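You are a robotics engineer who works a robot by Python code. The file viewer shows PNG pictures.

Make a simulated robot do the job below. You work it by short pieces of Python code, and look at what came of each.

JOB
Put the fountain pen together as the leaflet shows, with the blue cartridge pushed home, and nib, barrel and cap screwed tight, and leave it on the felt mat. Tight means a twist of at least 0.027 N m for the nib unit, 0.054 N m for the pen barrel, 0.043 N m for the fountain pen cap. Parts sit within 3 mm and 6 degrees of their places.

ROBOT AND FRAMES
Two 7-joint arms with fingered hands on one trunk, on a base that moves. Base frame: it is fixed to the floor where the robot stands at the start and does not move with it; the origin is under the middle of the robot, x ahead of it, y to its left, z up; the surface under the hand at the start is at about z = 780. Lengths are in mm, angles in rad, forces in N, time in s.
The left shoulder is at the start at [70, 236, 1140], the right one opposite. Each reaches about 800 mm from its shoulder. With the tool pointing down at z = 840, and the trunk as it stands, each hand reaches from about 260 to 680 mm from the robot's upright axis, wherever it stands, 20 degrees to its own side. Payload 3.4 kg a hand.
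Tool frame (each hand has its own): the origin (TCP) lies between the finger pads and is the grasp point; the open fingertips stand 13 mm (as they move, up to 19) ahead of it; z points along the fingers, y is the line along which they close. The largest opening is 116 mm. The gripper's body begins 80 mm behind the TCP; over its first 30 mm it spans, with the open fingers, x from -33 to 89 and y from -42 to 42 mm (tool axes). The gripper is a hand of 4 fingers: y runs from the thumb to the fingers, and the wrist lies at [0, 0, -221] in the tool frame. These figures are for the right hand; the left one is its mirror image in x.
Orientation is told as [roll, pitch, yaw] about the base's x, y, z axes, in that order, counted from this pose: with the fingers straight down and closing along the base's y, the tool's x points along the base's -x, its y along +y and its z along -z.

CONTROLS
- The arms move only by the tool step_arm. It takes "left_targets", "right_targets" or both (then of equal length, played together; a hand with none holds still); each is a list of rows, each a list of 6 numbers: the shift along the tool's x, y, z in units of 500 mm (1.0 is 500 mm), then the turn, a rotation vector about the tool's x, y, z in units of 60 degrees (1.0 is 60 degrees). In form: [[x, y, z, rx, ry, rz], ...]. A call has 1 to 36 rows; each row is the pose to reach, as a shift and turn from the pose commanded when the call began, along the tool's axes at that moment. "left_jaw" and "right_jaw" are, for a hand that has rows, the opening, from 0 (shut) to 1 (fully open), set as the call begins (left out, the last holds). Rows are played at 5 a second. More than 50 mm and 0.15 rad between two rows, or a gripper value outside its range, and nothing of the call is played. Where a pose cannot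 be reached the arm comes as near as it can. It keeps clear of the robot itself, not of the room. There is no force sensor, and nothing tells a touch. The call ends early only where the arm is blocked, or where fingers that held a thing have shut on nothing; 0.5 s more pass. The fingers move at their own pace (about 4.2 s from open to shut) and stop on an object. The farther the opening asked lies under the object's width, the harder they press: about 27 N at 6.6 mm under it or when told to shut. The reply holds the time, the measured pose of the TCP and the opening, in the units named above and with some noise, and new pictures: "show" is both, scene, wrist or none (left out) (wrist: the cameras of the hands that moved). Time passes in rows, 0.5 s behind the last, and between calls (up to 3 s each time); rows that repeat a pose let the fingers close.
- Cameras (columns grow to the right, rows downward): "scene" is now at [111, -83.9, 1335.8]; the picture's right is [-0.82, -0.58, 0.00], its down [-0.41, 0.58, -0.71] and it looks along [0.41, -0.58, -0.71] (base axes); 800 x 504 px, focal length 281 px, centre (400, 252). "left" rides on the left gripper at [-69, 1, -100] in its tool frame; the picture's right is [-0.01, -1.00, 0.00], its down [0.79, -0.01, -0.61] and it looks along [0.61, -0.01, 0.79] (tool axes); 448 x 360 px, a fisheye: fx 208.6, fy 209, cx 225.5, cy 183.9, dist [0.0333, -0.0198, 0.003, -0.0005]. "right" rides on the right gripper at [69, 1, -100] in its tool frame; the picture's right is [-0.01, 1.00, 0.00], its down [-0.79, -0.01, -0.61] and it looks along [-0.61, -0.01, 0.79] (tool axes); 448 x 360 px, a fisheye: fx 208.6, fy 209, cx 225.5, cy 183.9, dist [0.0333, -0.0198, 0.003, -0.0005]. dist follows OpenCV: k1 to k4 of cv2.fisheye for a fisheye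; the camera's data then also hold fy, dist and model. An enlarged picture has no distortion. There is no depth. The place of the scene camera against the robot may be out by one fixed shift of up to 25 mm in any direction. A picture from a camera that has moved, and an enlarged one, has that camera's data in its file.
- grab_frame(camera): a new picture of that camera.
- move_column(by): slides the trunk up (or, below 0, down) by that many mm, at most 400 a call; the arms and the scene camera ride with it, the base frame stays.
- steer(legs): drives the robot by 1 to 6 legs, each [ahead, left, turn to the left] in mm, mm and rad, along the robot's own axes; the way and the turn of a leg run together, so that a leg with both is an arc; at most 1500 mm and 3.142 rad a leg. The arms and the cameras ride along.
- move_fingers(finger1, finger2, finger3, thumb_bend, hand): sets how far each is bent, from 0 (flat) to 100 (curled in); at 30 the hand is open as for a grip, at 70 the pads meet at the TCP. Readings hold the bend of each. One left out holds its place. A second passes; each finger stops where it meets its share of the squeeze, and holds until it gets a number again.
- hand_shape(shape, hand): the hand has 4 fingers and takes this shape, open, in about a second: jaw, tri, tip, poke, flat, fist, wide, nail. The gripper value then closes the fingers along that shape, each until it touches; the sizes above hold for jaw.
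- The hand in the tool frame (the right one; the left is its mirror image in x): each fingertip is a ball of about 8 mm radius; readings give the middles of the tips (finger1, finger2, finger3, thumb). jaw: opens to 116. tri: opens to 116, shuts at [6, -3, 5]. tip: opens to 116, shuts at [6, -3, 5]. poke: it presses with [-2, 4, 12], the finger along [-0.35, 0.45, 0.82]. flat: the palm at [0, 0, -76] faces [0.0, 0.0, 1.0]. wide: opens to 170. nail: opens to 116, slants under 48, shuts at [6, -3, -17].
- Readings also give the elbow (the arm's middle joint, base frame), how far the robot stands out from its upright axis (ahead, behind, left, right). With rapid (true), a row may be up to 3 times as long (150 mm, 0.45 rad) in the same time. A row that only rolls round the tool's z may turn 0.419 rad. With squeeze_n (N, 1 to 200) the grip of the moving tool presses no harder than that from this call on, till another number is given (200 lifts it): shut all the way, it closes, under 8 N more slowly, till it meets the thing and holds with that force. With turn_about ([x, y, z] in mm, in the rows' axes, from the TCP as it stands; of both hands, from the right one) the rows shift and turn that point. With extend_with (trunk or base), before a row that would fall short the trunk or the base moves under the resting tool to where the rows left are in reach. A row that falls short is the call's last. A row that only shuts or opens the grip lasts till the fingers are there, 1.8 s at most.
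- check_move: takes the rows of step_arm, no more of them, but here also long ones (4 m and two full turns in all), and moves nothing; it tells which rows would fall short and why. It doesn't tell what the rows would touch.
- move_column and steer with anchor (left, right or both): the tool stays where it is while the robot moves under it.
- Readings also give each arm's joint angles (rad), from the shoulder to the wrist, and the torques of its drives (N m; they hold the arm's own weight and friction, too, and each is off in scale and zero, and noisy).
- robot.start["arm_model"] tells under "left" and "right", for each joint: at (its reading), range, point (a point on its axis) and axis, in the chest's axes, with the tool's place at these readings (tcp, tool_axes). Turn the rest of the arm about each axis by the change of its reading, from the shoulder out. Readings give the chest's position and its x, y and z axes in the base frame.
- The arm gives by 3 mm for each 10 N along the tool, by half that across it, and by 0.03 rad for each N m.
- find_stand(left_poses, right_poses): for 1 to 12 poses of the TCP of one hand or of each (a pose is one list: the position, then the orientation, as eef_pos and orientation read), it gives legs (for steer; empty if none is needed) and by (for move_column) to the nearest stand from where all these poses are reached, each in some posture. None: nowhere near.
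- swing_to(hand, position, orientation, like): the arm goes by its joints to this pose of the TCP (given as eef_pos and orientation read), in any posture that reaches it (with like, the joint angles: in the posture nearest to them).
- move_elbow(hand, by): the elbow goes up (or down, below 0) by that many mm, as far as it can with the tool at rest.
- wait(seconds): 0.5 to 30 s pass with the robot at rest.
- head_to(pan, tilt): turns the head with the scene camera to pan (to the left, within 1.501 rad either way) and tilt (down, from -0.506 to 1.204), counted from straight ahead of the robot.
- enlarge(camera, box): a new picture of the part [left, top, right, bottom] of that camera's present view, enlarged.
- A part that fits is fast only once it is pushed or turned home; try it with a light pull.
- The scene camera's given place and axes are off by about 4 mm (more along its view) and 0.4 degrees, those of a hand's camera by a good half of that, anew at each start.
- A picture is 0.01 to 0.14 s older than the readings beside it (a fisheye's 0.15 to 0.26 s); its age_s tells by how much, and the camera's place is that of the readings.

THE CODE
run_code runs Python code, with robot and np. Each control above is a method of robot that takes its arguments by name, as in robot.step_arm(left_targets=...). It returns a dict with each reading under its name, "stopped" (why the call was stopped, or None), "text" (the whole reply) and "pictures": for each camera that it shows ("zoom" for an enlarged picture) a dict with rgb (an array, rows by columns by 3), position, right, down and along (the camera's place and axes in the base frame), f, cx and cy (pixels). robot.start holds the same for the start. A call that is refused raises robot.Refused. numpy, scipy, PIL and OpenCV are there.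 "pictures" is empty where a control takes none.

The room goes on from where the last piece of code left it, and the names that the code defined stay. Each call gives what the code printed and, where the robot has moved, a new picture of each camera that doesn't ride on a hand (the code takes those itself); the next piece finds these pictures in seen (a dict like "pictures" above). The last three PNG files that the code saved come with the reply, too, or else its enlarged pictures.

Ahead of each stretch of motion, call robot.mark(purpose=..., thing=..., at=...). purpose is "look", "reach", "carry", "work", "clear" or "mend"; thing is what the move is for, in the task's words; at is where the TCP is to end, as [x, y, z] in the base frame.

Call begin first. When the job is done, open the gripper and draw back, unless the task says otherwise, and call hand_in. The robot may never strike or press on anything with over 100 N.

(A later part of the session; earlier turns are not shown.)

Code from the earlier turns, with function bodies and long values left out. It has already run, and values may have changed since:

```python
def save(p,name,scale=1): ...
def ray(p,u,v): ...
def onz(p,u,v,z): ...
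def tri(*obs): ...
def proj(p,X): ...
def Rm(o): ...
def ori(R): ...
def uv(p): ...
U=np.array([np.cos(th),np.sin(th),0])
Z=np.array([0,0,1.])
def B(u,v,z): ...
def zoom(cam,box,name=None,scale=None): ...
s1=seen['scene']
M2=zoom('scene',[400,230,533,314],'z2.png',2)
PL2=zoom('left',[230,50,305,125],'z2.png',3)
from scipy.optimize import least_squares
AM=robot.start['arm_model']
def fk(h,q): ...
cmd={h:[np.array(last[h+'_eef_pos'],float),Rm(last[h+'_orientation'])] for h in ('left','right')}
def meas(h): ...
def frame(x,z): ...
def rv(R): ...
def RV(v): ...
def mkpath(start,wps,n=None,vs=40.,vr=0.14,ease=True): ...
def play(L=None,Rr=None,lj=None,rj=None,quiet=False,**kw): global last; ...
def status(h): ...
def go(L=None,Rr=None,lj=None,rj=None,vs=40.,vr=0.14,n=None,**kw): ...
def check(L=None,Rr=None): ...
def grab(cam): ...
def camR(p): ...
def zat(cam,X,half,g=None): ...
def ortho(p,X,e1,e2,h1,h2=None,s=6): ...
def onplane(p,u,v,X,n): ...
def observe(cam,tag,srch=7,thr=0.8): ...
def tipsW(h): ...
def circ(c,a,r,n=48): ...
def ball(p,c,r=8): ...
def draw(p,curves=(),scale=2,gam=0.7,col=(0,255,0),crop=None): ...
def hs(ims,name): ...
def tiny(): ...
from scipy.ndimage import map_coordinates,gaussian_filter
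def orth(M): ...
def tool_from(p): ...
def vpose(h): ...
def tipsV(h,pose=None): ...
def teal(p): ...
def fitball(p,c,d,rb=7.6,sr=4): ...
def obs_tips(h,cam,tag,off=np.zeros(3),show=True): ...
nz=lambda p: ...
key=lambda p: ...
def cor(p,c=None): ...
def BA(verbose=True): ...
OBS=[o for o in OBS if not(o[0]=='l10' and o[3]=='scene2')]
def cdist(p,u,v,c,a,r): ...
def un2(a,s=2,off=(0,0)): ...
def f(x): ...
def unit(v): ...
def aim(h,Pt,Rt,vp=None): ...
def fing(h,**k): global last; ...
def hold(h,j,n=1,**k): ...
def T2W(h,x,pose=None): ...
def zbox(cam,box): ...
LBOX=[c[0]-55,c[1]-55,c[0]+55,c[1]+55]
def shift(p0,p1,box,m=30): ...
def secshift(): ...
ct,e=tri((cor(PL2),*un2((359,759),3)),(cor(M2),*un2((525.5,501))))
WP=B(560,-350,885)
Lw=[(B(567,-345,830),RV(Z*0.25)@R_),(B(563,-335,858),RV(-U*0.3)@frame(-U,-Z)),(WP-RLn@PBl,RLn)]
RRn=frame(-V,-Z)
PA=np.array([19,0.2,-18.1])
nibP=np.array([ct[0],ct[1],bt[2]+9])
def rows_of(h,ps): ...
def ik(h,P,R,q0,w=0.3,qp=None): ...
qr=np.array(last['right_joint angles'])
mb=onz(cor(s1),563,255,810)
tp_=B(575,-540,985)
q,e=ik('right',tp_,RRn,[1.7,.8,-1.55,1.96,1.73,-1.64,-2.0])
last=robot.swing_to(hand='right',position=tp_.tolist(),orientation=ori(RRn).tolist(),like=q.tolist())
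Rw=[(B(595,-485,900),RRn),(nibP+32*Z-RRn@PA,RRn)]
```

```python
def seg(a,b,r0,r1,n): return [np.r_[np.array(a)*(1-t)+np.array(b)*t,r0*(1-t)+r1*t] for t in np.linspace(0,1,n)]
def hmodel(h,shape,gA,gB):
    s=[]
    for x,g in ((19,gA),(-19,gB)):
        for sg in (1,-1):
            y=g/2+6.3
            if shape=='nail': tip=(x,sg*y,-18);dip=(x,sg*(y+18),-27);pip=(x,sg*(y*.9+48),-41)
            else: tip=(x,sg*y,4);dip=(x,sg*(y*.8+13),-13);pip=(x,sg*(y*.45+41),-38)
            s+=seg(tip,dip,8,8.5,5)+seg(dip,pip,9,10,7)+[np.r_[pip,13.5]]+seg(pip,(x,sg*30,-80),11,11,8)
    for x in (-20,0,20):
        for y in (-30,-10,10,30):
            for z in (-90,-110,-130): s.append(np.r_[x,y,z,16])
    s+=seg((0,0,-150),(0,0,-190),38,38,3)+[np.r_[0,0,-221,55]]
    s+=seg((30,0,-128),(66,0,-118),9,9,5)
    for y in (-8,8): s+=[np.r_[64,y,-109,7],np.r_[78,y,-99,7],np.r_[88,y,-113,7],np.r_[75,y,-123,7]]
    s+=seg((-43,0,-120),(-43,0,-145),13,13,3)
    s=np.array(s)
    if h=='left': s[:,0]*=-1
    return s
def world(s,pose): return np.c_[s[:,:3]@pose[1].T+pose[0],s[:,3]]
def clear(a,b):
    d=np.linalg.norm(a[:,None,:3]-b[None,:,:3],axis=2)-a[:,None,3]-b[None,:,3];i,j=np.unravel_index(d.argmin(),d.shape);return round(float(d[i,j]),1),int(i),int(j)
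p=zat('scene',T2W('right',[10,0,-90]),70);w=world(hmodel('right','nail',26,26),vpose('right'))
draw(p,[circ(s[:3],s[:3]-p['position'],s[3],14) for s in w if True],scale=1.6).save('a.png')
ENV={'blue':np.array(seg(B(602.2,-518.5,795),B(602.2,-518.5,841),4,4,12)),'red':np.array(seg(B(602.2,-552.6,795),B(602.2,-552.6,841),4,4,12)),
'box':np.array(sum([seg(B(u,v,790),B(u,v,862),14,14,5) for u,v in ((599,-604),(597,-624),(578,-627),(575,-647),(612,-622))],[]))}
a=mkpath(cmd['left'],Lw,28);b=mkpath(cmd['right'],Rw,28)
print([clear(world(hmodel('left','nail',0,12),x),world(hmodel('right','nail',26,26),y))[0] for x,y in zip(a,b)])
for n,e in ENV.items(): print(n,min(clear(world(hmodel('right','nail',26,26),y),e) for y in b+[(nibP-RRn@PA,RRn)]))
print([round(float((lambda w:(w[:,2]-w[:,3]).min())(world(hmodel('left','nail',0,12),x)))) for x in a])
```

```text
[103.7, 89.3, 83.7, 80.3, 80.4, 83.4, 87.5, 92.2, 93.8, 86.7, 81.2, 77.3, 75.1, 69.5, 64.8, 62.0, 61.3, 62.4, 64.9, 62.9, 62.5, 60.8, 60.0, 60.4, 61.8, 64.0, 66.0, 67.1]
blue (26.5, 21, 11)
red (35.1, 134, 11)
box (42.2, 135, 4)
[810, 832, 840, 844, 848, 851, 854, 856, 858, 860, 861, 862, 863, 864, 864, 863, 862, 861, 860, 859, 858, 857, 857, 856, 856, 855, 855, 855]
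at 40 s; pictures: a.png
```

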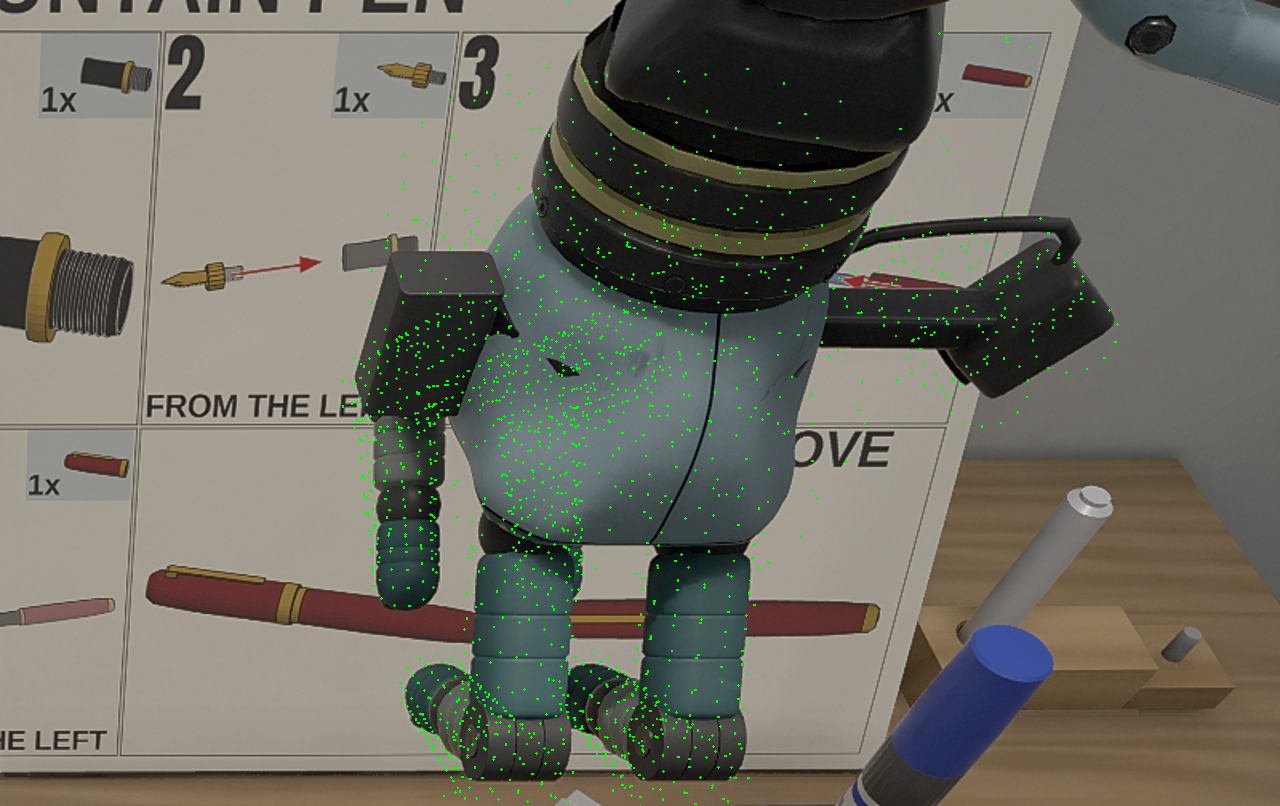

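```python
robot.mark(purpose='reach',thing='nib unit',at=(nibP-RRn@PA).tolist())
play(a,b)
G1=secshift()
observe('right','right5');observe('left','left5');observe('scene','scene5')
OBS=[o for o in OBS if not(o[0]=='l10' and o[3].startswith('scene'))]
BA()
print(np.array([uv(t) for t in tipsV('right')]))
A1=zat('right',nibP+10*Z,60);A2=zat('scene',WP,42)
hs([draw(A1,[ball(A1,t,7.6) for t in tipsV('right')]+[circ(ct,Z,6.3)],scale=2),draw(A2,crop=(400,100,1200,900))],'a.png')
```

```text
left t 46.6 pos [ 559.989 -343.549  859.2  ] err [0.589 1.383 0.088] [ 0.004 -0.003 -0.001] gap 2.1 bend [75.0, 73.0, 72.0, 55.0] 
  tips [[-19.1, 7.3, -18.3], [18.4, 11.6, -18.6], [19.6, -12.9, -18.2], [-19.1, -5.5, -18.2]] 
  q [1.36, 0.901, -1.655, 2.028, -1.499, 0.86, 1.025] tau [11.43, 1.04, 6.43, -0.18, 0.52, -0.43, 0.06]
right t 46.6 pos [ 602.661 -465.021  818.3  ] err [ 0.341  0.259 -0.158] [ 0.    -0.002  0.001] gap 23.4 bend [66.0, 66.0, 67.0, 48.0] 
  tips [[18.8, 20.0, -17.4], [-18.9, 20.0, -16.6], [-19.2, -19.9, -16.9], [19.5, -19.5, -16.8]] 
  q [1.412, 0.515, -1.684, 1.705, 1.407, -1.398, -1.93] tau [18.23, -0.16, 8.77, -0.06, -0.05, -0.2, 0.01]
ring [ 1.24 -0.11  0.68] back [ 0.86 -0.29  0.79] f2 [-18.43  -5.93   0.68] f3 [-9.26 -7.04  0.8 ]
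right [('l7', 0.94, -0.7, -3.0)]
left [('l6', 0.94, -1.6, -1.0)]
scene [('l1', 1.0, 0.1, 0.1), ('l3', 0.99, 0.1, 0.1), ('l6', 0.97, -0.1, 0.1), ('l11', 0.98, 0.0, 0.1)]
rms 0.1358862612518108 0.5555652457863742 bad [] matz [782.748 782.733 782.835 782.784]
[[-3.261  6.785 12.589  0.003  0.008  0.001]
 [-1.404 -0.899  1.497 -0.001  0.004 -0.005]
 [ 1.778  0.309  1.998 -0.002  0.001  0.001]] {'left': array([-68.938,   1.711, -97.91 ]), 'right': array([ 66.855,   2.389, -98.699])}
left [ 565. -415.  901.] [0.6 0.5 0.5] [ 0.     0.001 -0.002]
left [ 568. -415.  926.] [0.9 0.6 0.1] [-0.     0.    -0.001]
left [ 567. -413.  886.] [-0.   0.1 -0. ] [-0. -0.  0.]
left [ 558. -231.  901.] [-0.4 -0.4  0.1] [-0. -0.  0.]
left [ 652. -366. 1169.] [1.  1.4 0.8] [-0.    -0.001  0.001]
left [ 695. -429. 1291.] [-0.1 -0.1 -0.6] [0.    0.    0.001]
right [ 554. -686. 1106.] [-0.6 -1.4  0.6] [-0.001 -0.001 -0.   ]
right [ 554. -686. 1107.] [-0.4 -0.4 -0.2] [0. 0. 0.]
right [ 601. -534.  920.] [-1.2 -0.4 -1.3] [0.    0.001 0.   ]
scene [ 292. -391. 1320.] [-0.  0. -0.] [-0.  0.  0.]
scene [ 292. -389. 1320.] [ 0.  0. -0.] [ 0. -0. -0.]
scene [ 292. -389. 1320.] [-0. -0.  0.] [-0.  0. -0.]
scene [ 293. -388. 1320.] [ 0. -0.  0.] [ 0.  0. -0.]
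{'c1': array([ 651.9, -447.6,  782.7]), 'c2': array([ 531.9, -447.9,  782.7]), 'c3': array([ 651.1, -217.7,  782.8]), 'c4': array([ 531.2, -218.3,  782.8]), 'blue': array([ 602.5, -518.3,  844.7]), 'red': array([ 602.6, -552.4,  844.7])}
[[ 580.587 -484.528  836.11 ]
 [ 580.629 -446.826  835.398]
 [ 620.531 -446.576  835.505]
 [ 620.082 -485.275  835.317]]
at 47 s; pictures: scene, a.png
```

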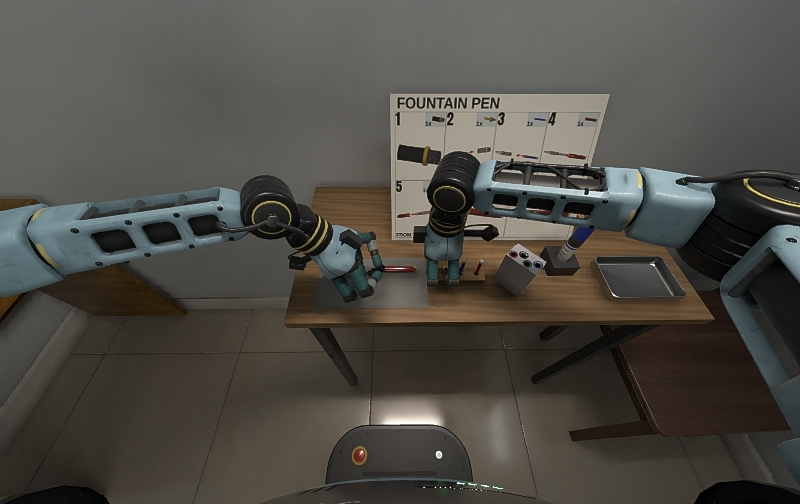

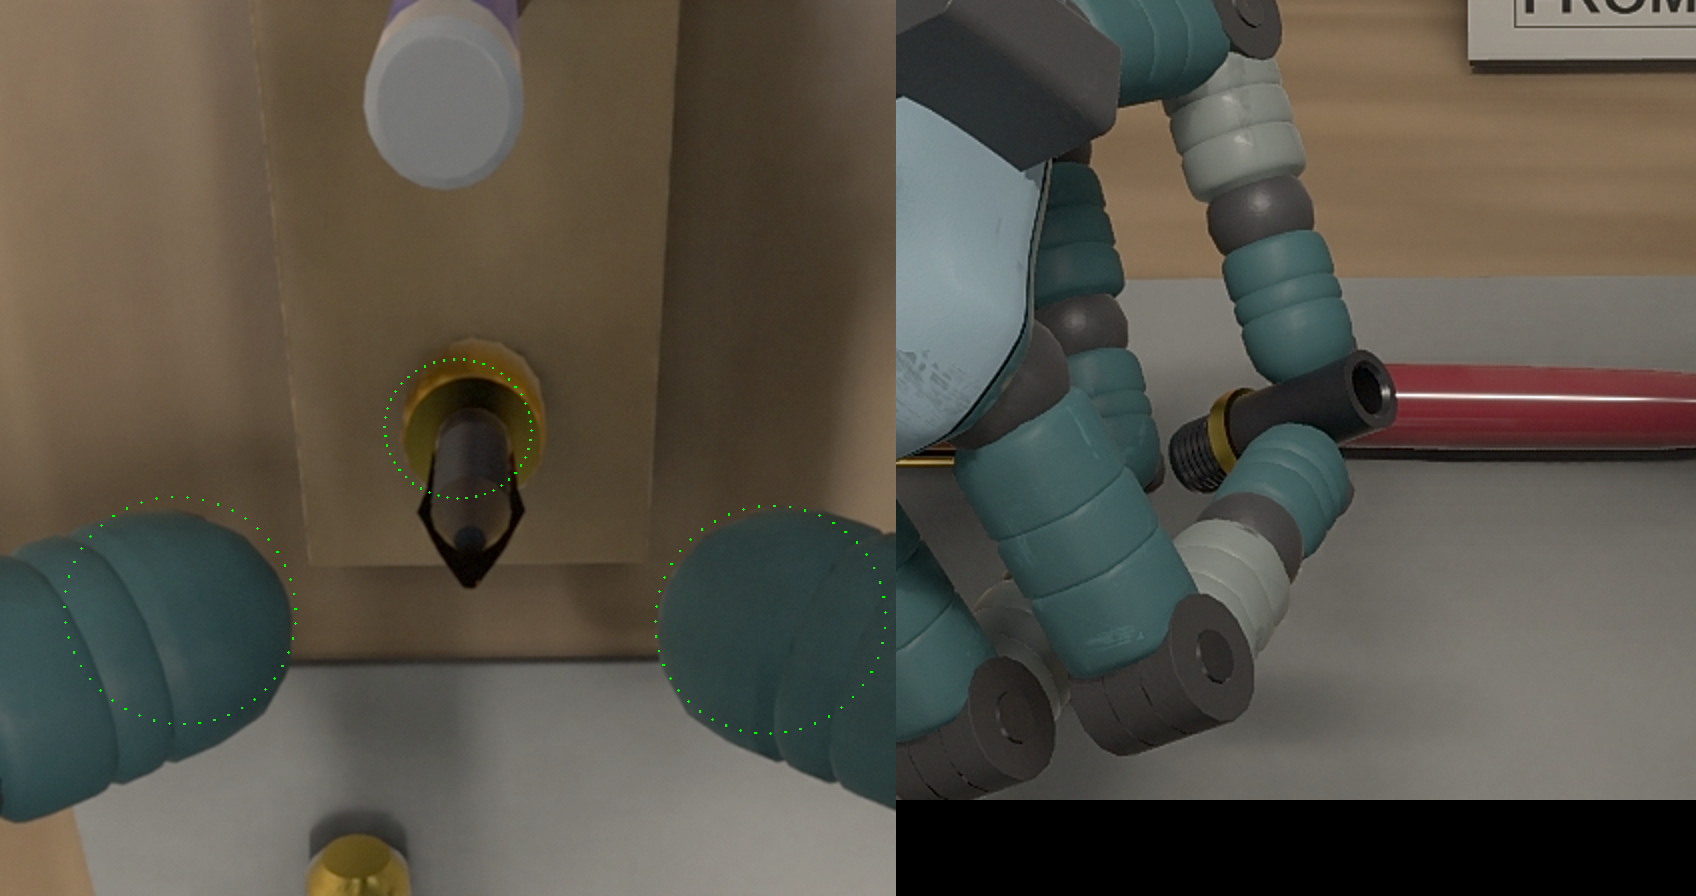

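```python
SC1=A2;SL1=G1;VL1=vpose('left')
go(None,[(cmd['right'][0]+B(0.7,0.8,-28.5),cmd['right'][1])],rj=20,vs=9,squeeze_n=5)
def pairfit(h,pair,p,slant=.9):
    P,R=tool_from(p) if p['cam']==h else vpose(h);tp=np.array(last[h+'_fingertips']);out=[]
    for i in ((0,3) if pair=='A' else (1,2)):
        f=fitball(p,P+R@tp[i],R@np.array([0,-np.sign(tp[i][1])*slant,np.sqrt(1-slant**2)]))
        out.append(R.T@(f[0]-P) if f else tp[i]*np.nan)
    return np.array(out)
A1=zat('right',T2W('right',PA),60);A2=zat('scene',nibP,42)
tf=pairfit('right','A',A1);print(tf,tf.mean(0));P,R=vpose('right');print(uv(P+R@tf.mean(0)))
hs([draw(A1,[ball(A1,P+R@t,7.6) for t in tf]+[circ(P+R@tf.mean(0)-3*Z,Z,6)],scale=2),draw(A2,crop=(500,200,1100,800))],'a.png')
```

```text
right t 47.9 pos [ 601.956 -464.125  791.2  ] err [-1.063  0.356  1.242] [-0.002 -0.002  0.001] gap 20.5 bend [69.0, 69.0, 69.0, 48.0] 
  tips [[18.4, 18.0, -17.9], [-18.7, 17.8, -18.5], [-19.3, -17.8, -17.7], [18.3, -17.6, -18.1]] 
  q [1.363, 0.496, -1.71, 1.665, 1.363, -1.353, -1.939] tau [16.87, -0.72, 8.19, 0.33, -0.21, -0.06, 0.08]
[[ 18.097  18.172 -18.115]
 [ 18.277 -18.001 -18.214]] [ 18.187   0.085 -18.164]
[ 602.922 -483.163  809.235]
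at 48 s; pictures: scene, a.png
```

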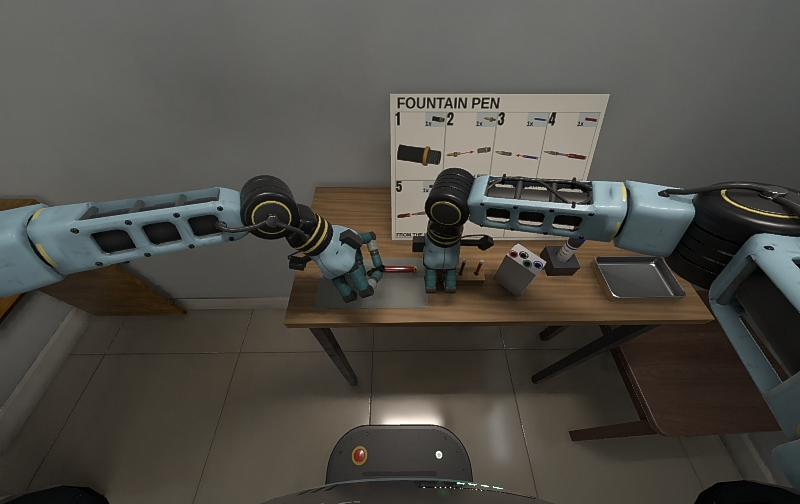

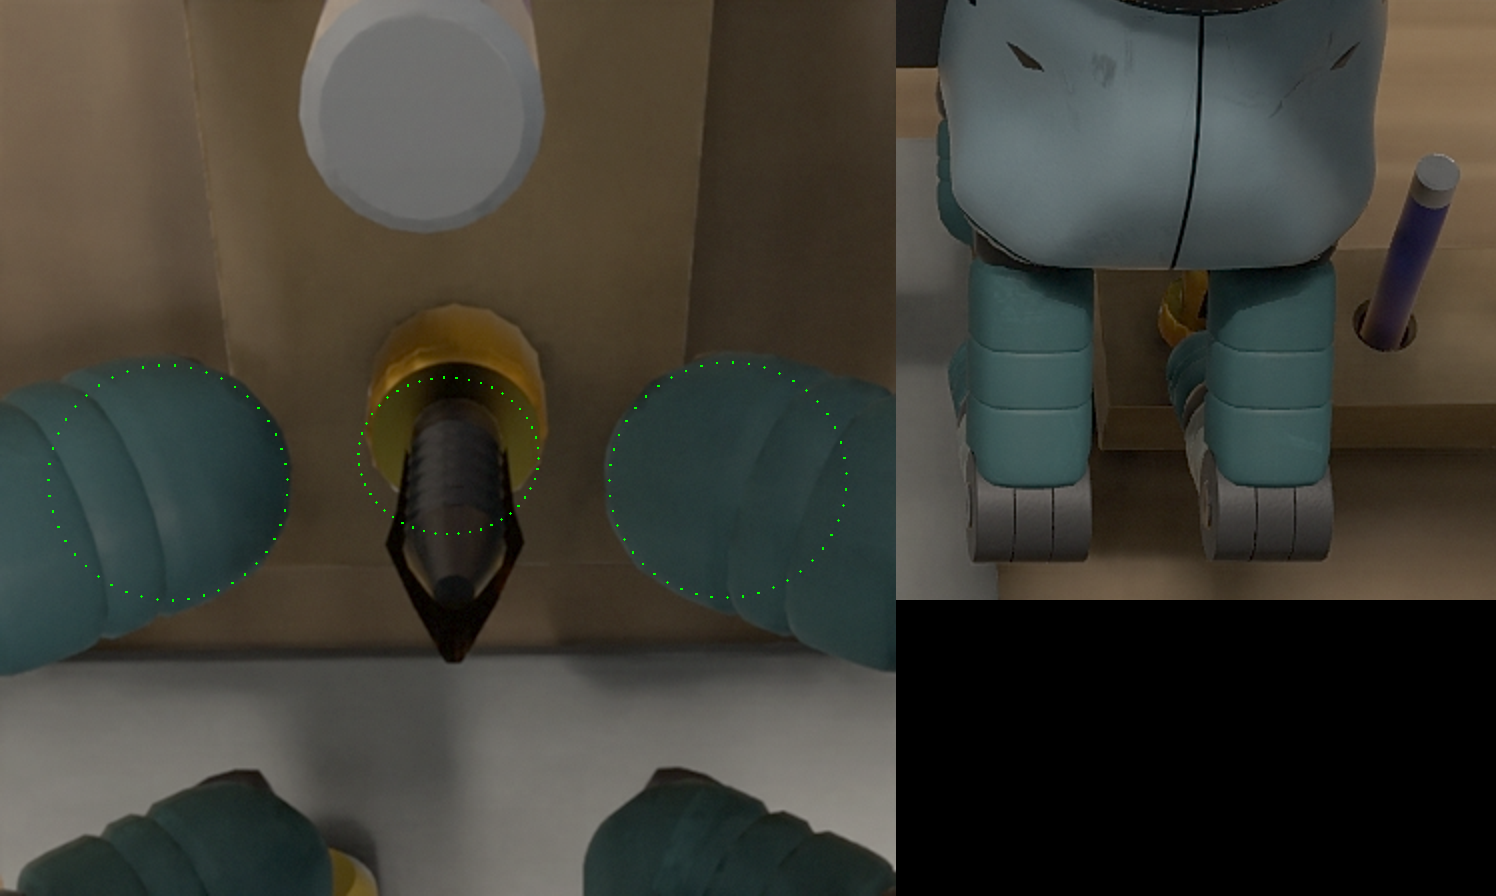

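```python
for z in (795,796,797): print(z,uv(onz(cor(A1),*un2((230,360)),z)-onz(cor(A1),*un2((686,360)),z)))
go(None,[(cmd['right'][0]+B(-0.45,-0.3,-4.6),cmd['right'][1])],vs=3)
A1=zat('right',T2W('right',PA),60);A2=zat('scene',nibP,42)
tf=pairfit('right','A',A1);print(tf,tf.mean(0));P,R=vpose('right');print(uv(P+R@tf.mean(0)))
hs([draw(A1,[ball(A1,P+R@t,7.6) for t in tf]+[circ(P+R@tf.mean(0)-1*Z,Z,6)],scale=2,crop=(0,200,896,750)),draw(A2,crop=(650,350,950,650))],'a.png')
```

```text
795 [32.921 -0.375  0.   ]
796 [32.573 -0.371  0.   ]
797 [32.225 -0.367  0.   ]
right t 48.5 pos [ 603.111 -464.288  786.9  ] err [0.541 0.492 1.542] [ 0.    -0.002  0.001] gap 20.8 bend [69.0, 69.0, 69.0, 48.0] 
  tips [[18.4, 18.0, -17.9], [-18.7, 17.8, -18.5], [-19.3, -17.8, -17.7], [18.3, -17.6, -18.1]] 
  q [1.356, 0.494, -1.714, 1.66, 1.356, -1.346, -1.941] tau [15.6, -1.48, 7.06, 0.63, -0.09, 0.16, 0.05]
[[ 18.122  18.221 -18.11 ]
 [ 18.287 -17.964 -18.198]] [ 18.204   0.128 -18.154]
[ 602.495 -484.262  805.472]
at 49 s; pictures: scene, a.png
```

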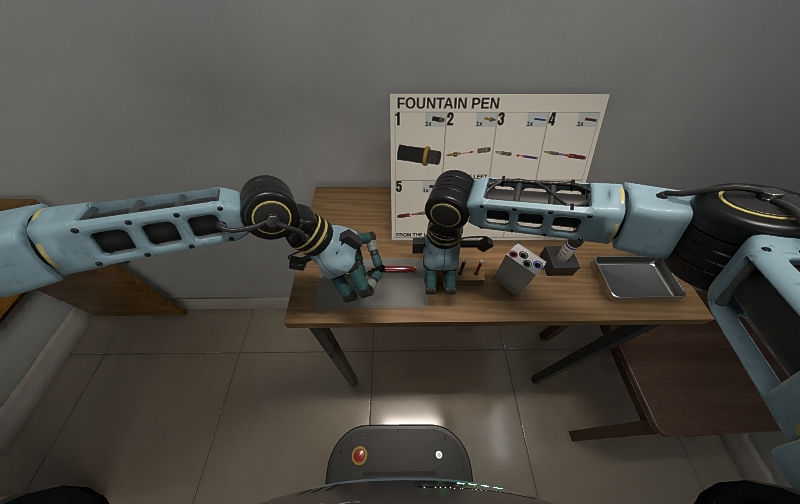

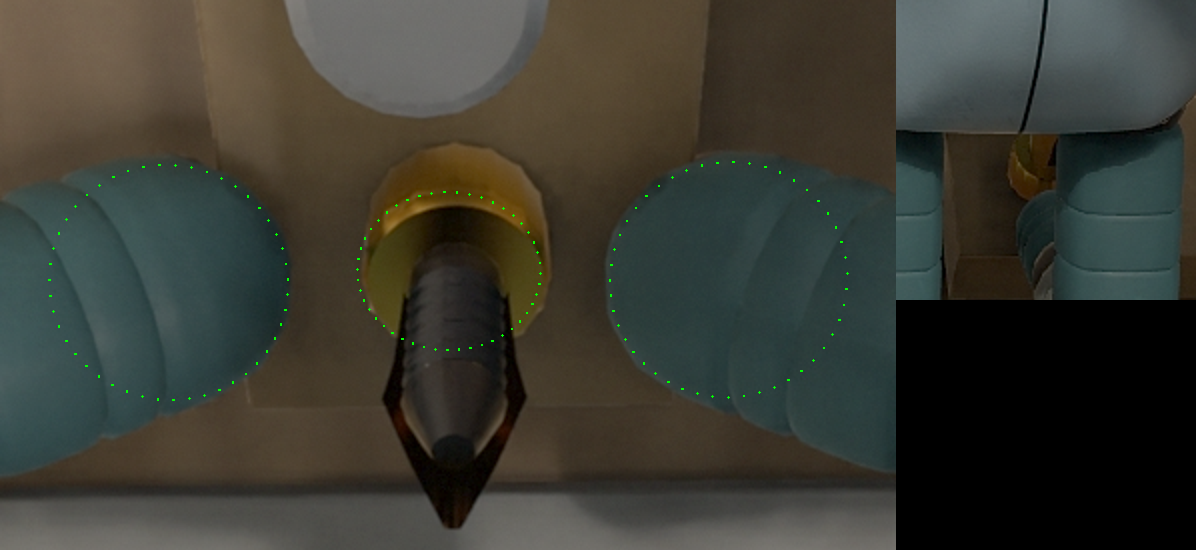

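```python
go(None,[(cmd['right'][0]+B(-0.3,0.9,0.3),cmd['right'][1])],vs=3,quiet=True)
A0=zat('right',T2W('right',PA),60)
print(shift(A1,A0,(185,170,270,230)),shift(A1,A0,(60,170,150,310)))
hs([draw(A0,[circ(T2W('right',tf.mean(0))-1*Z,Z,6)],scale=2,crop=(0,200,896,750))],'a.png')
```

```text
[-1.85  0.29  0.99] [-1.52 -0.17  0.99]
at 49 s; pictures: scene, a.png
```

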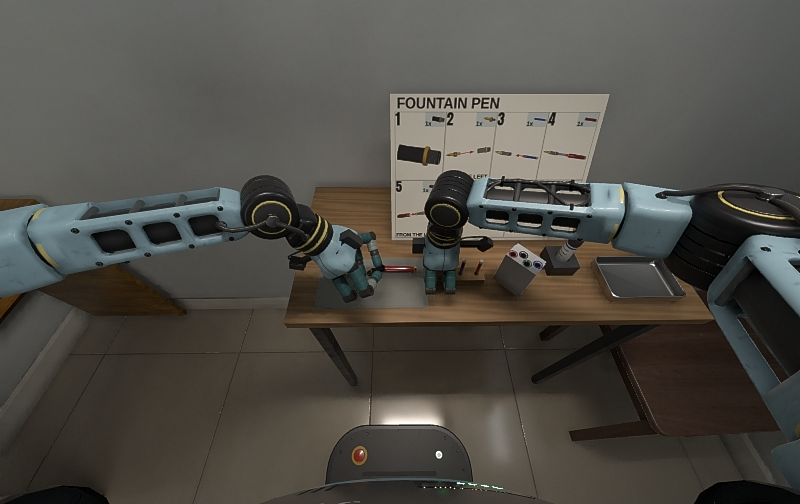

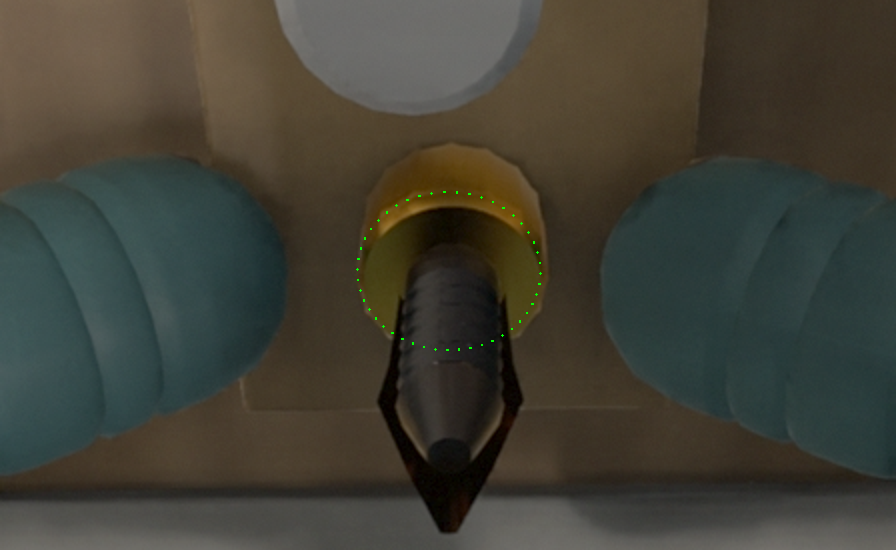

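```python
g=grab('right');c=proj(cor(g),T2W('right',PA))[0];RBOX=[c[0]-55,c[1]-55,c[0]+55,c[1]+55]
hold('right',0,squeeze_n=5)
N0=zbox('right',RBOX)
hs([draw(N0,[ball(N0,t,7.6) for t in tipsV('right')],scale=1.6)],'a.png')
```

```text
right t 50.8 pos [ 603.193 -463.71   786.9  ] err [0.923 0.17  1.242] [ 0.    -0.001  0.001] gap 10.0 bend [76.0, 76.0, 76.0, 48.0] 
  tips [[18.5, 7.7, -18.1], [-18.8, 6.4, -18.6], [-19.4, -5.8, -17.8], [18.8, -18.4, -17.4]] 
  q [1.356, 0.492, -1.712, 1.66, 1.356, -1.347, -1.939] tau [15.79, -1.59, 7.46, 0.78, 0.27, 0.02, 0.03]
at 51 s; pictures: scene, a.png
```

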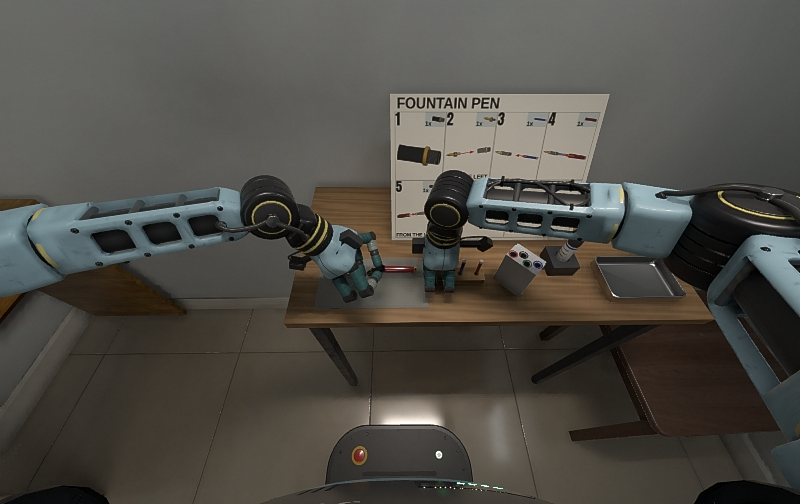

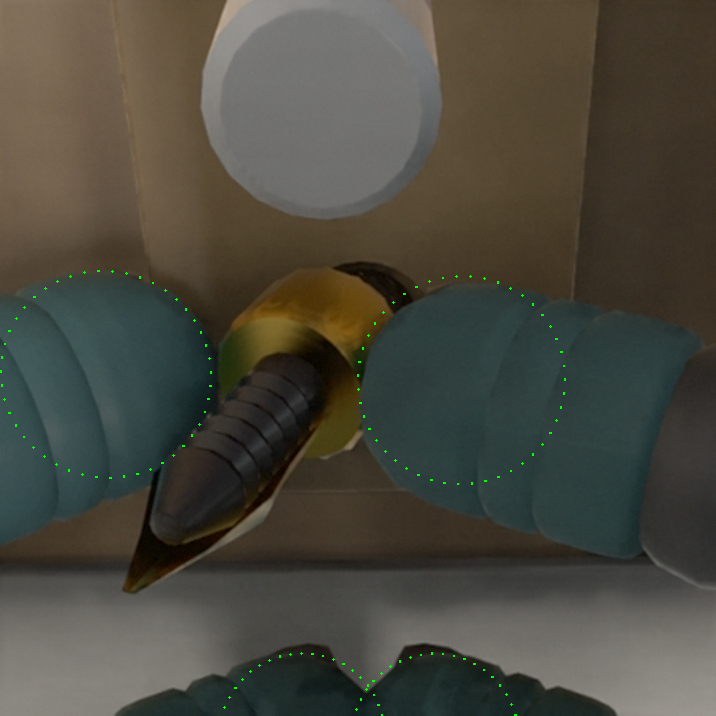

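```python
robot.mark(purpose='mend',thing='nib unit',at=cmd['right'][0].tolist())
p,R=cmd['right']
play(None,[(p,R),(p,R),(p,R),(p+0.7*Z,R),(p+1.4*Z,R)],rj=19)
N0=zbox('right',RBOX);tf=pairfit('right','A',N0);print(tf,uv(T2W('right',tf.mean(0))))
hs([draw(N0,[circ(T2W('right',tf.mean(0))-1.5*Z,Z,6)],scale=1.6)],'a.png')
```

```text
right t 53.1 pos [ 603.225 -462.503  786.5  ] err [ 0.955  1.378 -0.558] [-0.002 -0.002  0.001] gap 18.9 bend [69.0, 69.0, 69.0, 48.0] 
  tips [[18.9, 17.4, -17.9], [-18.7, 17.2, -16.5], [-18.9, -16.8, -16.8], [18.5, -18.4, -18.2]] 
  q [1.358, 0.492, -1.712, 1.658, 1.358, -1.349, -1.941] tau [16.52, -1.65, 7.74, 0.89, 0.29, -0.07, 0.09]
[[ 18.205  17.197 -18.275]
 [ 18.386 -17.738 -18.098]] [ 603.285 -482.453  805.509]
at 53 s; pictures: scene, a.png
```

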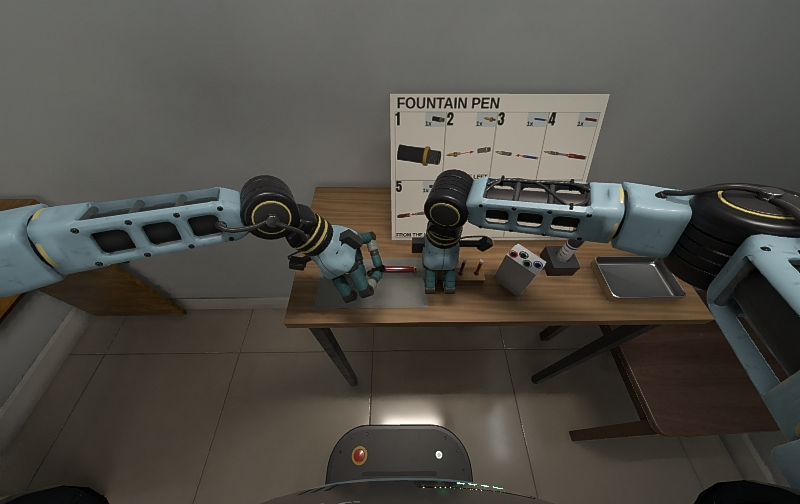

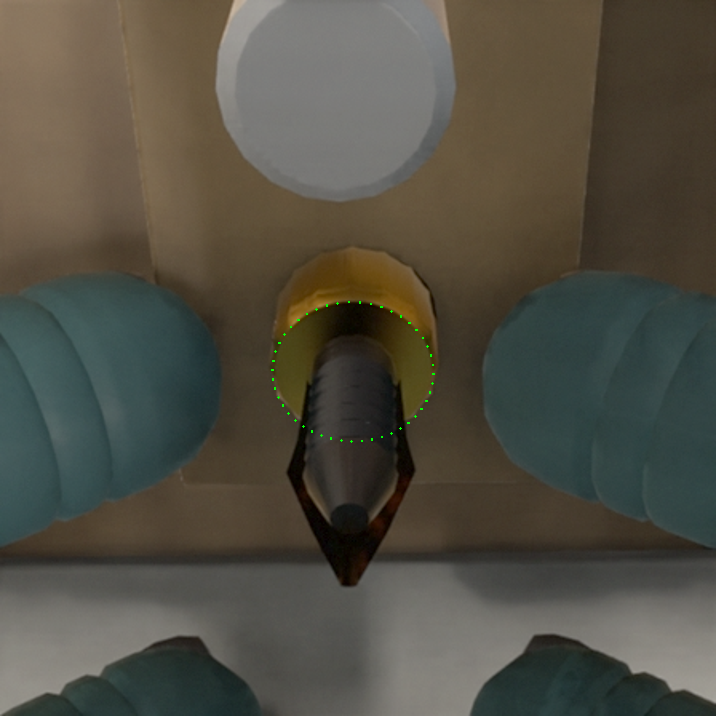

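```python
hold('right',13.5)
tp=np.array(last['right_fingertips'])
if abs(tp[0,1]+tp[3,1])<1.5:
    hold('right',0,squeeze_n=5)
N0=zbox('right',RBOX)
hs([draw(N0,[circ(T2W('right',tf.mean(0))-1.5*Z,Z,6)],scale=1.6)],'a.png')
```

```text
right t 53.9 pos [ 603.763 -462.492  786.3  ] err [ 1.494  1.388 -0.758] [-0.    -0.002 -0.001] gap 15.8 bend [73.0, 73.0, 73.0, 48.0] 
  tips [[19.4, 13.4, -19.3], [-20.0, 11.7, -18.6], [-19.3, -12.9, -18.9], [20.0, -17.1, -18.0]] 
  q [1.358, 0.492, -1.712, 1.658, 1.358, -1.347, -1.941] tau [15.97, -0.79, 7.74, 1.25, 0.66, -0.51, 0.08]
at 54 s; pictures: scene, a.png
```

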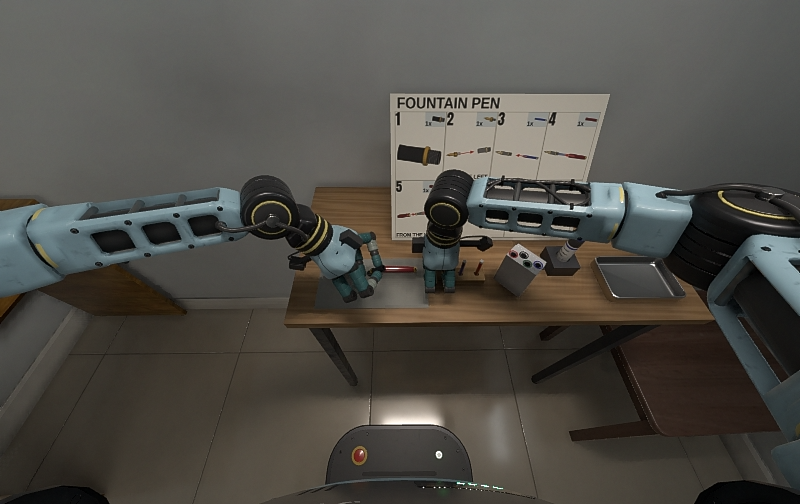

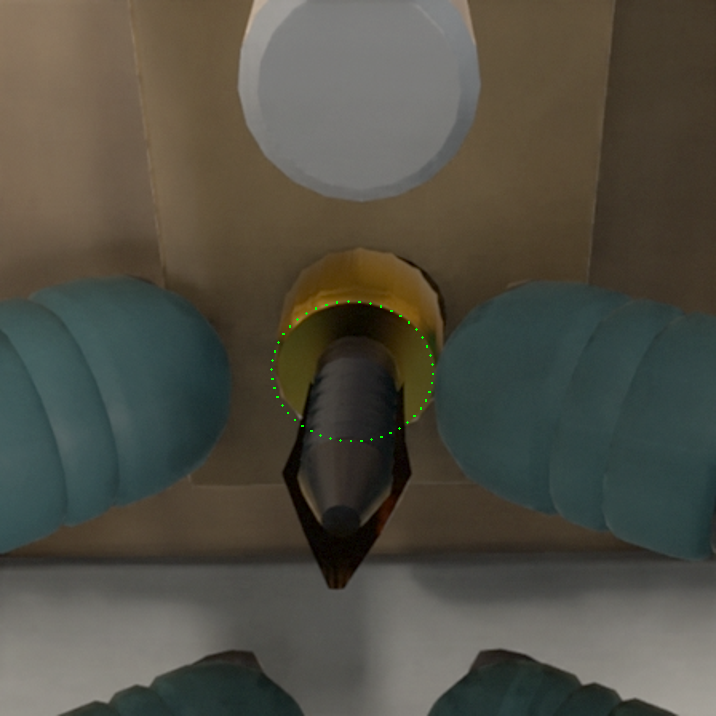

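```python
p,R=cmd['right']
play(None,[(p+1.3*Z,R),(p+2.5*Z,R)])
N0=zbox('right',RBOX);tf=pairfit('right','A',N0);print(tf,uv(T2W('right',tf.mean(0))))
hs([draw(N0,[circ(T2W('right',tf.mean(0))-3.5*Z,Z,6)],scale=1.6,crop=(0,200,716,620))],'a.png')
```

```text
!! stopped in row 1 (right hand): the held thing left the tool; the commanded pose is now the measured one 
right t 54.8 pos [ 601.875 -464.702  786.3  ] err [-0.395 -0.822 -3.258] [ 0.    -0.002  0.001] gap 13.9 bend [71.0, 71.0, 71.0, 48.0] 
  tips [[19.6, 14.1, -16.8], [-18.7, 14.8, -18.1], [-19.2, -15.6, -18.1], [19.6, -14.5, -18.0]] 
  q [1.358, 0.494, -1.712, 1.662, 1.358, -1.349, -1.939] tau [17.3, -1.28, 8.06, 0.42, -0.09, -0.11, 0.05]
[[ 18.064  14.877 -17.797]
 [ 18.493 -14.41  -18.629]] [ 601.774 -484.037  805.576]
at 55 s; pictures: scene, a.png
```

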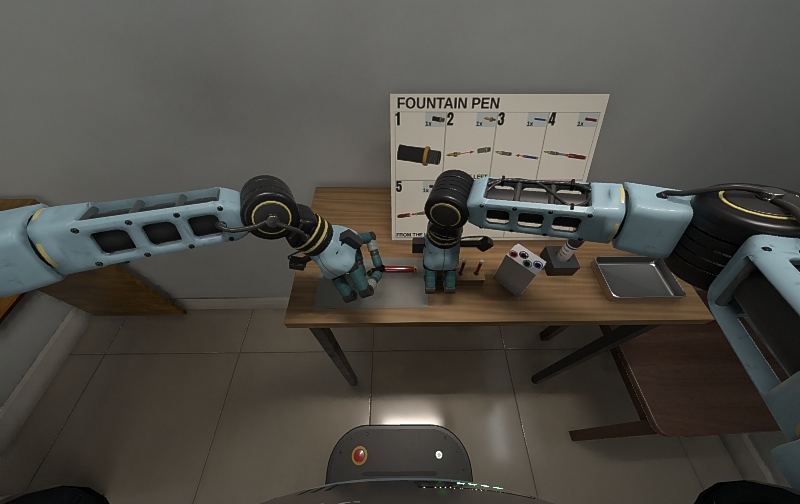

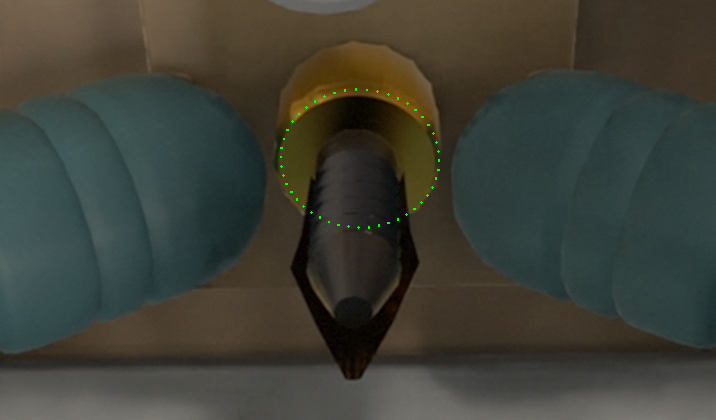

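```python
cmd['right'][0]=vpose('right')[0]
robot.mark(purpose='reach',thing='nib unit',at=cmd['right'][0].tolist())
hold('right',0,squeeze_n=5)
N0=zbox('right',RBOX)
hs([draw(N0,[circ(T2W('right',tf.mean(0))-1.8*Z,Z,6)],scale=1.6,crop=(0,200,716,620))],'a.png')
```

```text
right t 55.7 pos [ 602.02  -464.532  786.3  ] err [ 0.007  1.166 -1.124] [ 0.    -0.002  0.001] gap 4.8 bend [72.0, 76.0, 76.0, 48.0] 
  tips [[19.5, 12.3, -18.1], [-18.3, 7.0, -18.5], [-19.4, -7.2, -17.9], [19.1, -12.2, -17.3]] 
  q [1.358, 0.494, -1.712, 1.662, 1.358, -1.349, -1.939] tau [16.38, 0.2, 8.07, 0.4, -0.05, -0.17, 0.05]
at 56 s; pictures: scene, a.png
```

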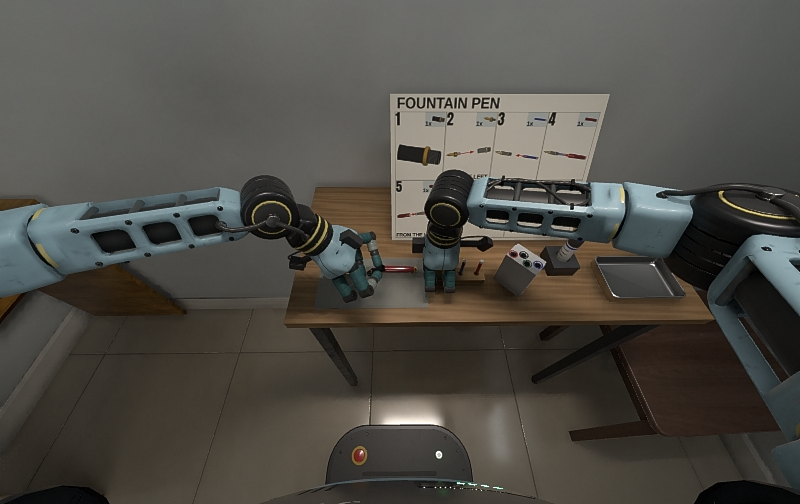

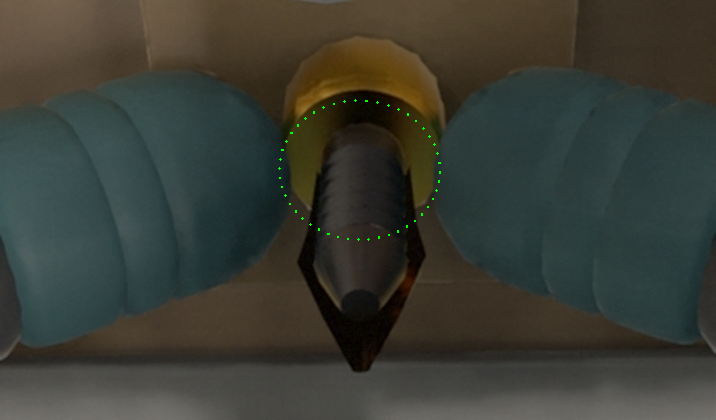

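```python
robot.mark(purpose='carry',thing='nib unit',at=(cmd['right'][0]+22*Z).tolist())
go(None,[(cmd['right'][0]+5*Z,cmd['right'][1])],vs=3,quiet=True)
def nibshift():
    G=zbox('right',RBOX);a=shift(N0,G,(185,150,270,215));print('collar',a,'tip',shift(N0,G,(200,290,250,335)));return G,a
G,a=nibshift()
if abs(a[1])<6: go(None,[(cmd['right'][0]+17*Z,cmd['right'][1])],vs=8)
G,a=nibshift()
A2=zat('left',T2W('right',PA),20)
hs([draw(G,scale=1.4),draw(A2,scale=1.4)],'a.png')
```

```text
collar [-0.56 -2.01  0.98] tip [ 1.92 -5.83  0.96]
right t 57.6 pos [ 601.903 -464.256  809.4  ] err [-0.11   1.443 -0.024] [ 0.    -0.002  0.001] gap 4.9 bend [73.0, 76.0, 76.0, 48.0] 
  tips [[19.5, 12.3, -18.1], [-19.3, 7.0, -19.7], [-19.1, -6.3, -19.4], [19.1, -12.2, -17.3]] 
  q [1.389, 0.51, -1.684, 1.696, 1.386, -1.389, -1.93] tau [18.3, -1.44, 8.62, 0.4, -0.05, -0.18, 0.03]
collar [ 0.27 -2.24  0.89] tip [ 0.22 -3.63  0.84]
at 58 s; pictures: scene, a.png
```

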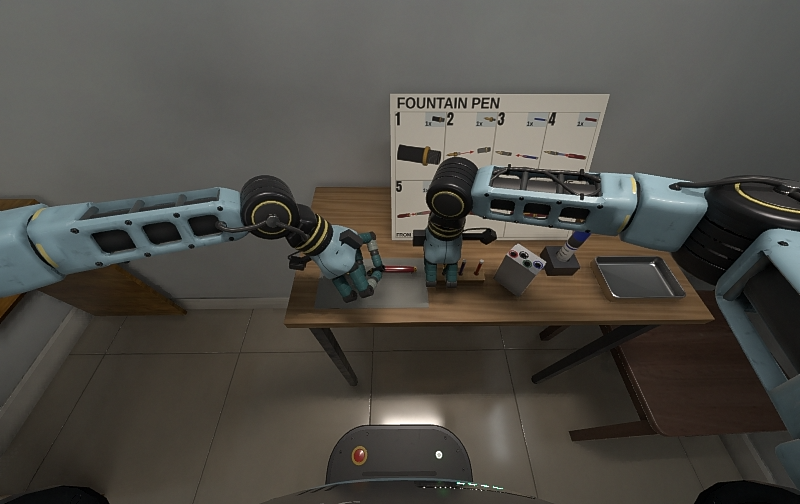

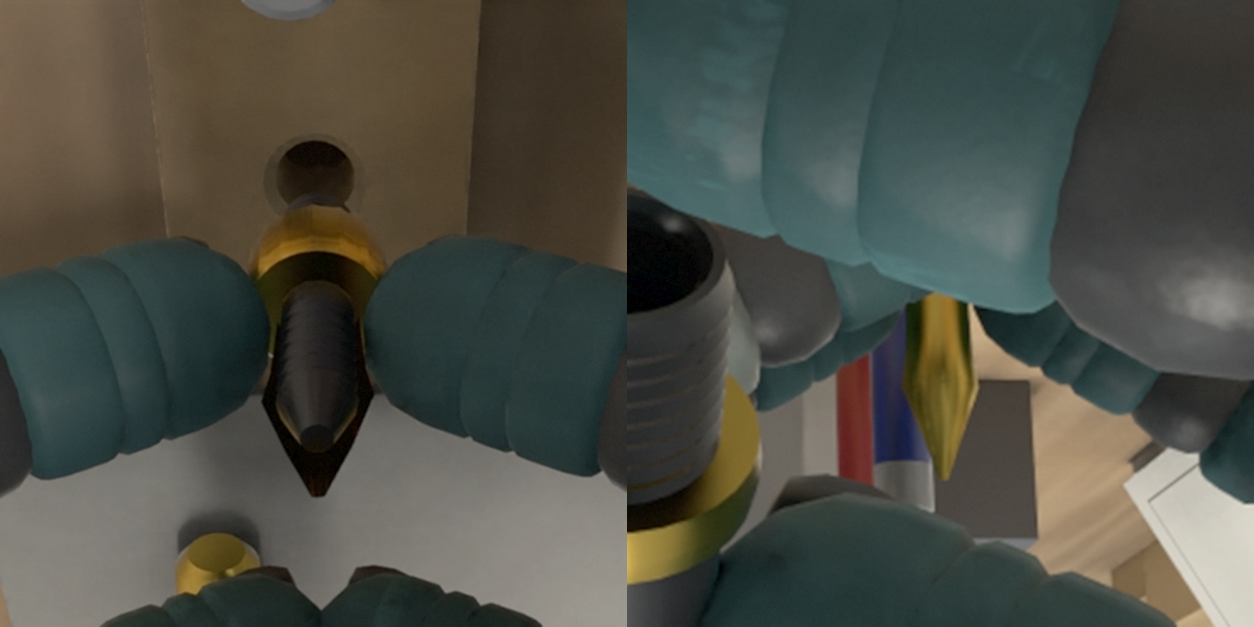

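```python
N1=G;G=zbox('right',RBOX);print(shift(N1,G,(185,150,270,215)),shift(N1,G,(120,180,195,290)),shift(N1,G,(258,180,330,290)))
PROF={'sec':[(0,3.9),(0,6.0),(6,5.8),(22.3,6.35),(22.3,7.7),(25.5,7.7),(25.5,5.6),(33.8,5.6),(35.2,5.1),(35.2,4.3)]}
def feats(prof,o,a,C,srange=None):
    pr=np.array(prof,float);out=[]
    w=C-o;wp=w-a*(w@a);dist=np.linalg.norm(wp);e1=wp/dist;e2=np.cross(a,e1)
    for i in range(len(pr)-1):
        (s0,r0),(s1,r1)=pr[i],pr[i+1]
        if s1-s0<1: continue
        k=(r1-r0)/(s1-s0)
        for s in np.arange(s0+.4,s1-.3,.8):
            r=r0+k*(s-s0);c=(r+k*(w@a-s))/dist
            if abs(c)<1:
                for sg in (1,-1):
                    n=c*e1+sg*np.sqrt(1-c*c)*e2;out.append((s,r*n,a+k*n))
    for i,(s,r) in enumerate(pr):
        if r<.5: continue
        if 0<i<len(pr)-1 and unit(pr[i]-pr[i-1])@unit(pr[i+1]-pr[i])>.7: continue
        for t in np.arange(0,2*np.pi,.6/r):
            n=np.cos(t)*e1+np.sin(t)*e2;out.append((s,r*n,np.cross(a,n)))
    s=np.array([x[0] for x in out]);rn=np.array([x[1] for x in out]);tg=np.array([x[2] for x in out])
    X=o+s[:,None]*a+rn;d=C-X;d/=np.linalg.norm(d,axis=1)[:,None]
    Q=X[:,None]+d[:,None]*np.arange(.4,45,.4)[None,:,None]-o;qs=Q@a;qr=np.linalg.norm(Q-qs[...,None]*a,axis=2)
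    ins=(qs>pr[0,0]+.05)&(qs<pr[-1,0]-.05)&(qr<np.interp(qs,pr[:,0]+np.arange(len(pr))*1e-4,pr[:,1])-.08)
    ok=~ins.any(1)
    if srange: ok&=np.any([(s>=l)&(s<=h) for l,h in srange],0)
    return s[ok],rn[ok],tg[ok]
def fit(prof,o,a,views,srs=(2.5,1.5,.8,.5,.4),free=None,wa=1e-3,wo=1e-3):
    # views: (picture, srange or None); free: views whose place may shift
    prof=PROF[prof];o=np.array(o,float);a=unit(a);free=free or [];off=np.zeros((len(views),3))
    pre=[(cor(p),gaussian_filter(np.sqrt(np.asarray(p['rgb'],float)+4),(.7,.7,0)),teal(p)) for p,_ in views]
    for sr in srs:
        rowsA=[];rb=[];W=[];pts_=[]
        f1=unit(np.cross(a,[.3,.5,.81]));f2=np.cross(a,f1)
        for vi,((q,I,T),(p,rg)) in enumerate(zip(pre,views)):
            s,rn,tg=feats(prof,o+off[vi],a,q['position'],rg);X=o+off[vi]+s[:,None]*a+rn
            n=np.cross(tg,X-q['position']);n/=np.linalg.norm(n,axis=1)[:,None]
            ts=np.arange(-sr,sr+.01,.04);m=proj(q,(X[:,None]+n[:,None]*ts[None,:,None]).reshape(-1,3))
            pf=np.stack([map_coordinates(I[...,c],[m[:,1],m[:,0]],order=3,mode='nearest',prefilter=False) for c in range(3)],1).reshape(len(X),len(ts),3)
            g=np.linalg.norm(np.gradient(pf,axis=1),axis=2)/.04;j=(g*np.exp(-.5*(ts/sr/.9)**2)).argmax(1);gm=g[np.arange(len(X)),j]
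            tv=np.array([map_coordinates(T,proj(q,X+n*k)[:,::-1].T,order=1,cval=1) for k in (-.7,.7)])
            ok=(j>0)&(j<len(ts)-1)&(tv.min(0)<.2)&(gm>.6)
            A=np.zeros((len(X),5+3*len(views)));A[:,:3]=n;A[:,3]=s*(n@f1)-(rn@f1)*(n@a);A[:,4]=s*(n@f2)-(rn@f2)*(n@a)
            if vi in free: A[:,5+3*vi:8+3*vi]=n
            rowsA.append(A[ok]);rb.append(ts[j][ok]);W.append(np.minimum(gm[ok]/3,1));pts_.append(X[ok])
        A=np.vstack(rowsA);b=np.concatenate(rb);w0=np.concatenate(W);x=np.zeros(A.shape[1]);reg=np.r_[[wo]*3,[wa]*2,[.15]*(3*len(views))]
        for it in range(8):
            w=w0/(1+((A@x-b)/(sr*.3))**2);x=np.linalg.solve(A.T@(A*w[:,None])+np.diag(reg),A.T@(w*b)-reg*np.r_[np.zeros(5),off.ravel()])
        o=o+x[:3];a=unit(a+x[3]*f1+x[4]*f2);off+=x[5:].reshape(-1,3)
    e=abs(A@x-b)
    return dict(o=o,a=a,off=off,pts=pts_,txt='o %s a %s n %s med %.2f off %s'%(uv(o).round(2),uv(a),[len(p) for p in pts_],np.median(e),[uv(off[i]).round(1) for i in free]))
def around(p,X,mm,curves=(),px=600,gam=.6):
    q=cor(p);c=proj(q,X)[0];k=p['f']/((X-q['position'])@q['along']);sc=px/(2*mm*k)
    x,y=(c+.5)*sc;return draw(p,curves,sc,gam,crop=(int(x-px/2),int(y-px/2),int(x+px/2),int(y+px/2)))
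PL_,RL_=vpose('left')
Sz=zat('scene',WP,42);Lz=zbox('left',LBOX)
F=fit('sec',PL_+RL_@[32.8,-.6,-17],RL_@[-1,0,.04],[(Sz,None),(Lz,None)],free=[1]);print(F['txt'])
print('in tool',RL_.T@(F['o']+F['off'][1]-PL_),RL_.T@F['a'])
hs([around(Sz,WP,25,[F['pts'][0]]),around(Lz,WP,25,[F['pts'][1]])],'a.png')
```

```text
[ 0.02 -0.    1.  ] [-0.01 -0.01  1.  ] [-0.01 -0.01  1.  ]
o [ 559.19 -361.08  889.83] a [ 0.014  0.786 -0.617] n [270, 321] med 0.09 off [array([ 0.3, -0. ,  0.6])]
in tool [ 31.359  -0.213 -16.905] [-0.998 -0.023  0.055]
at 58 s; pictures: a.png
```

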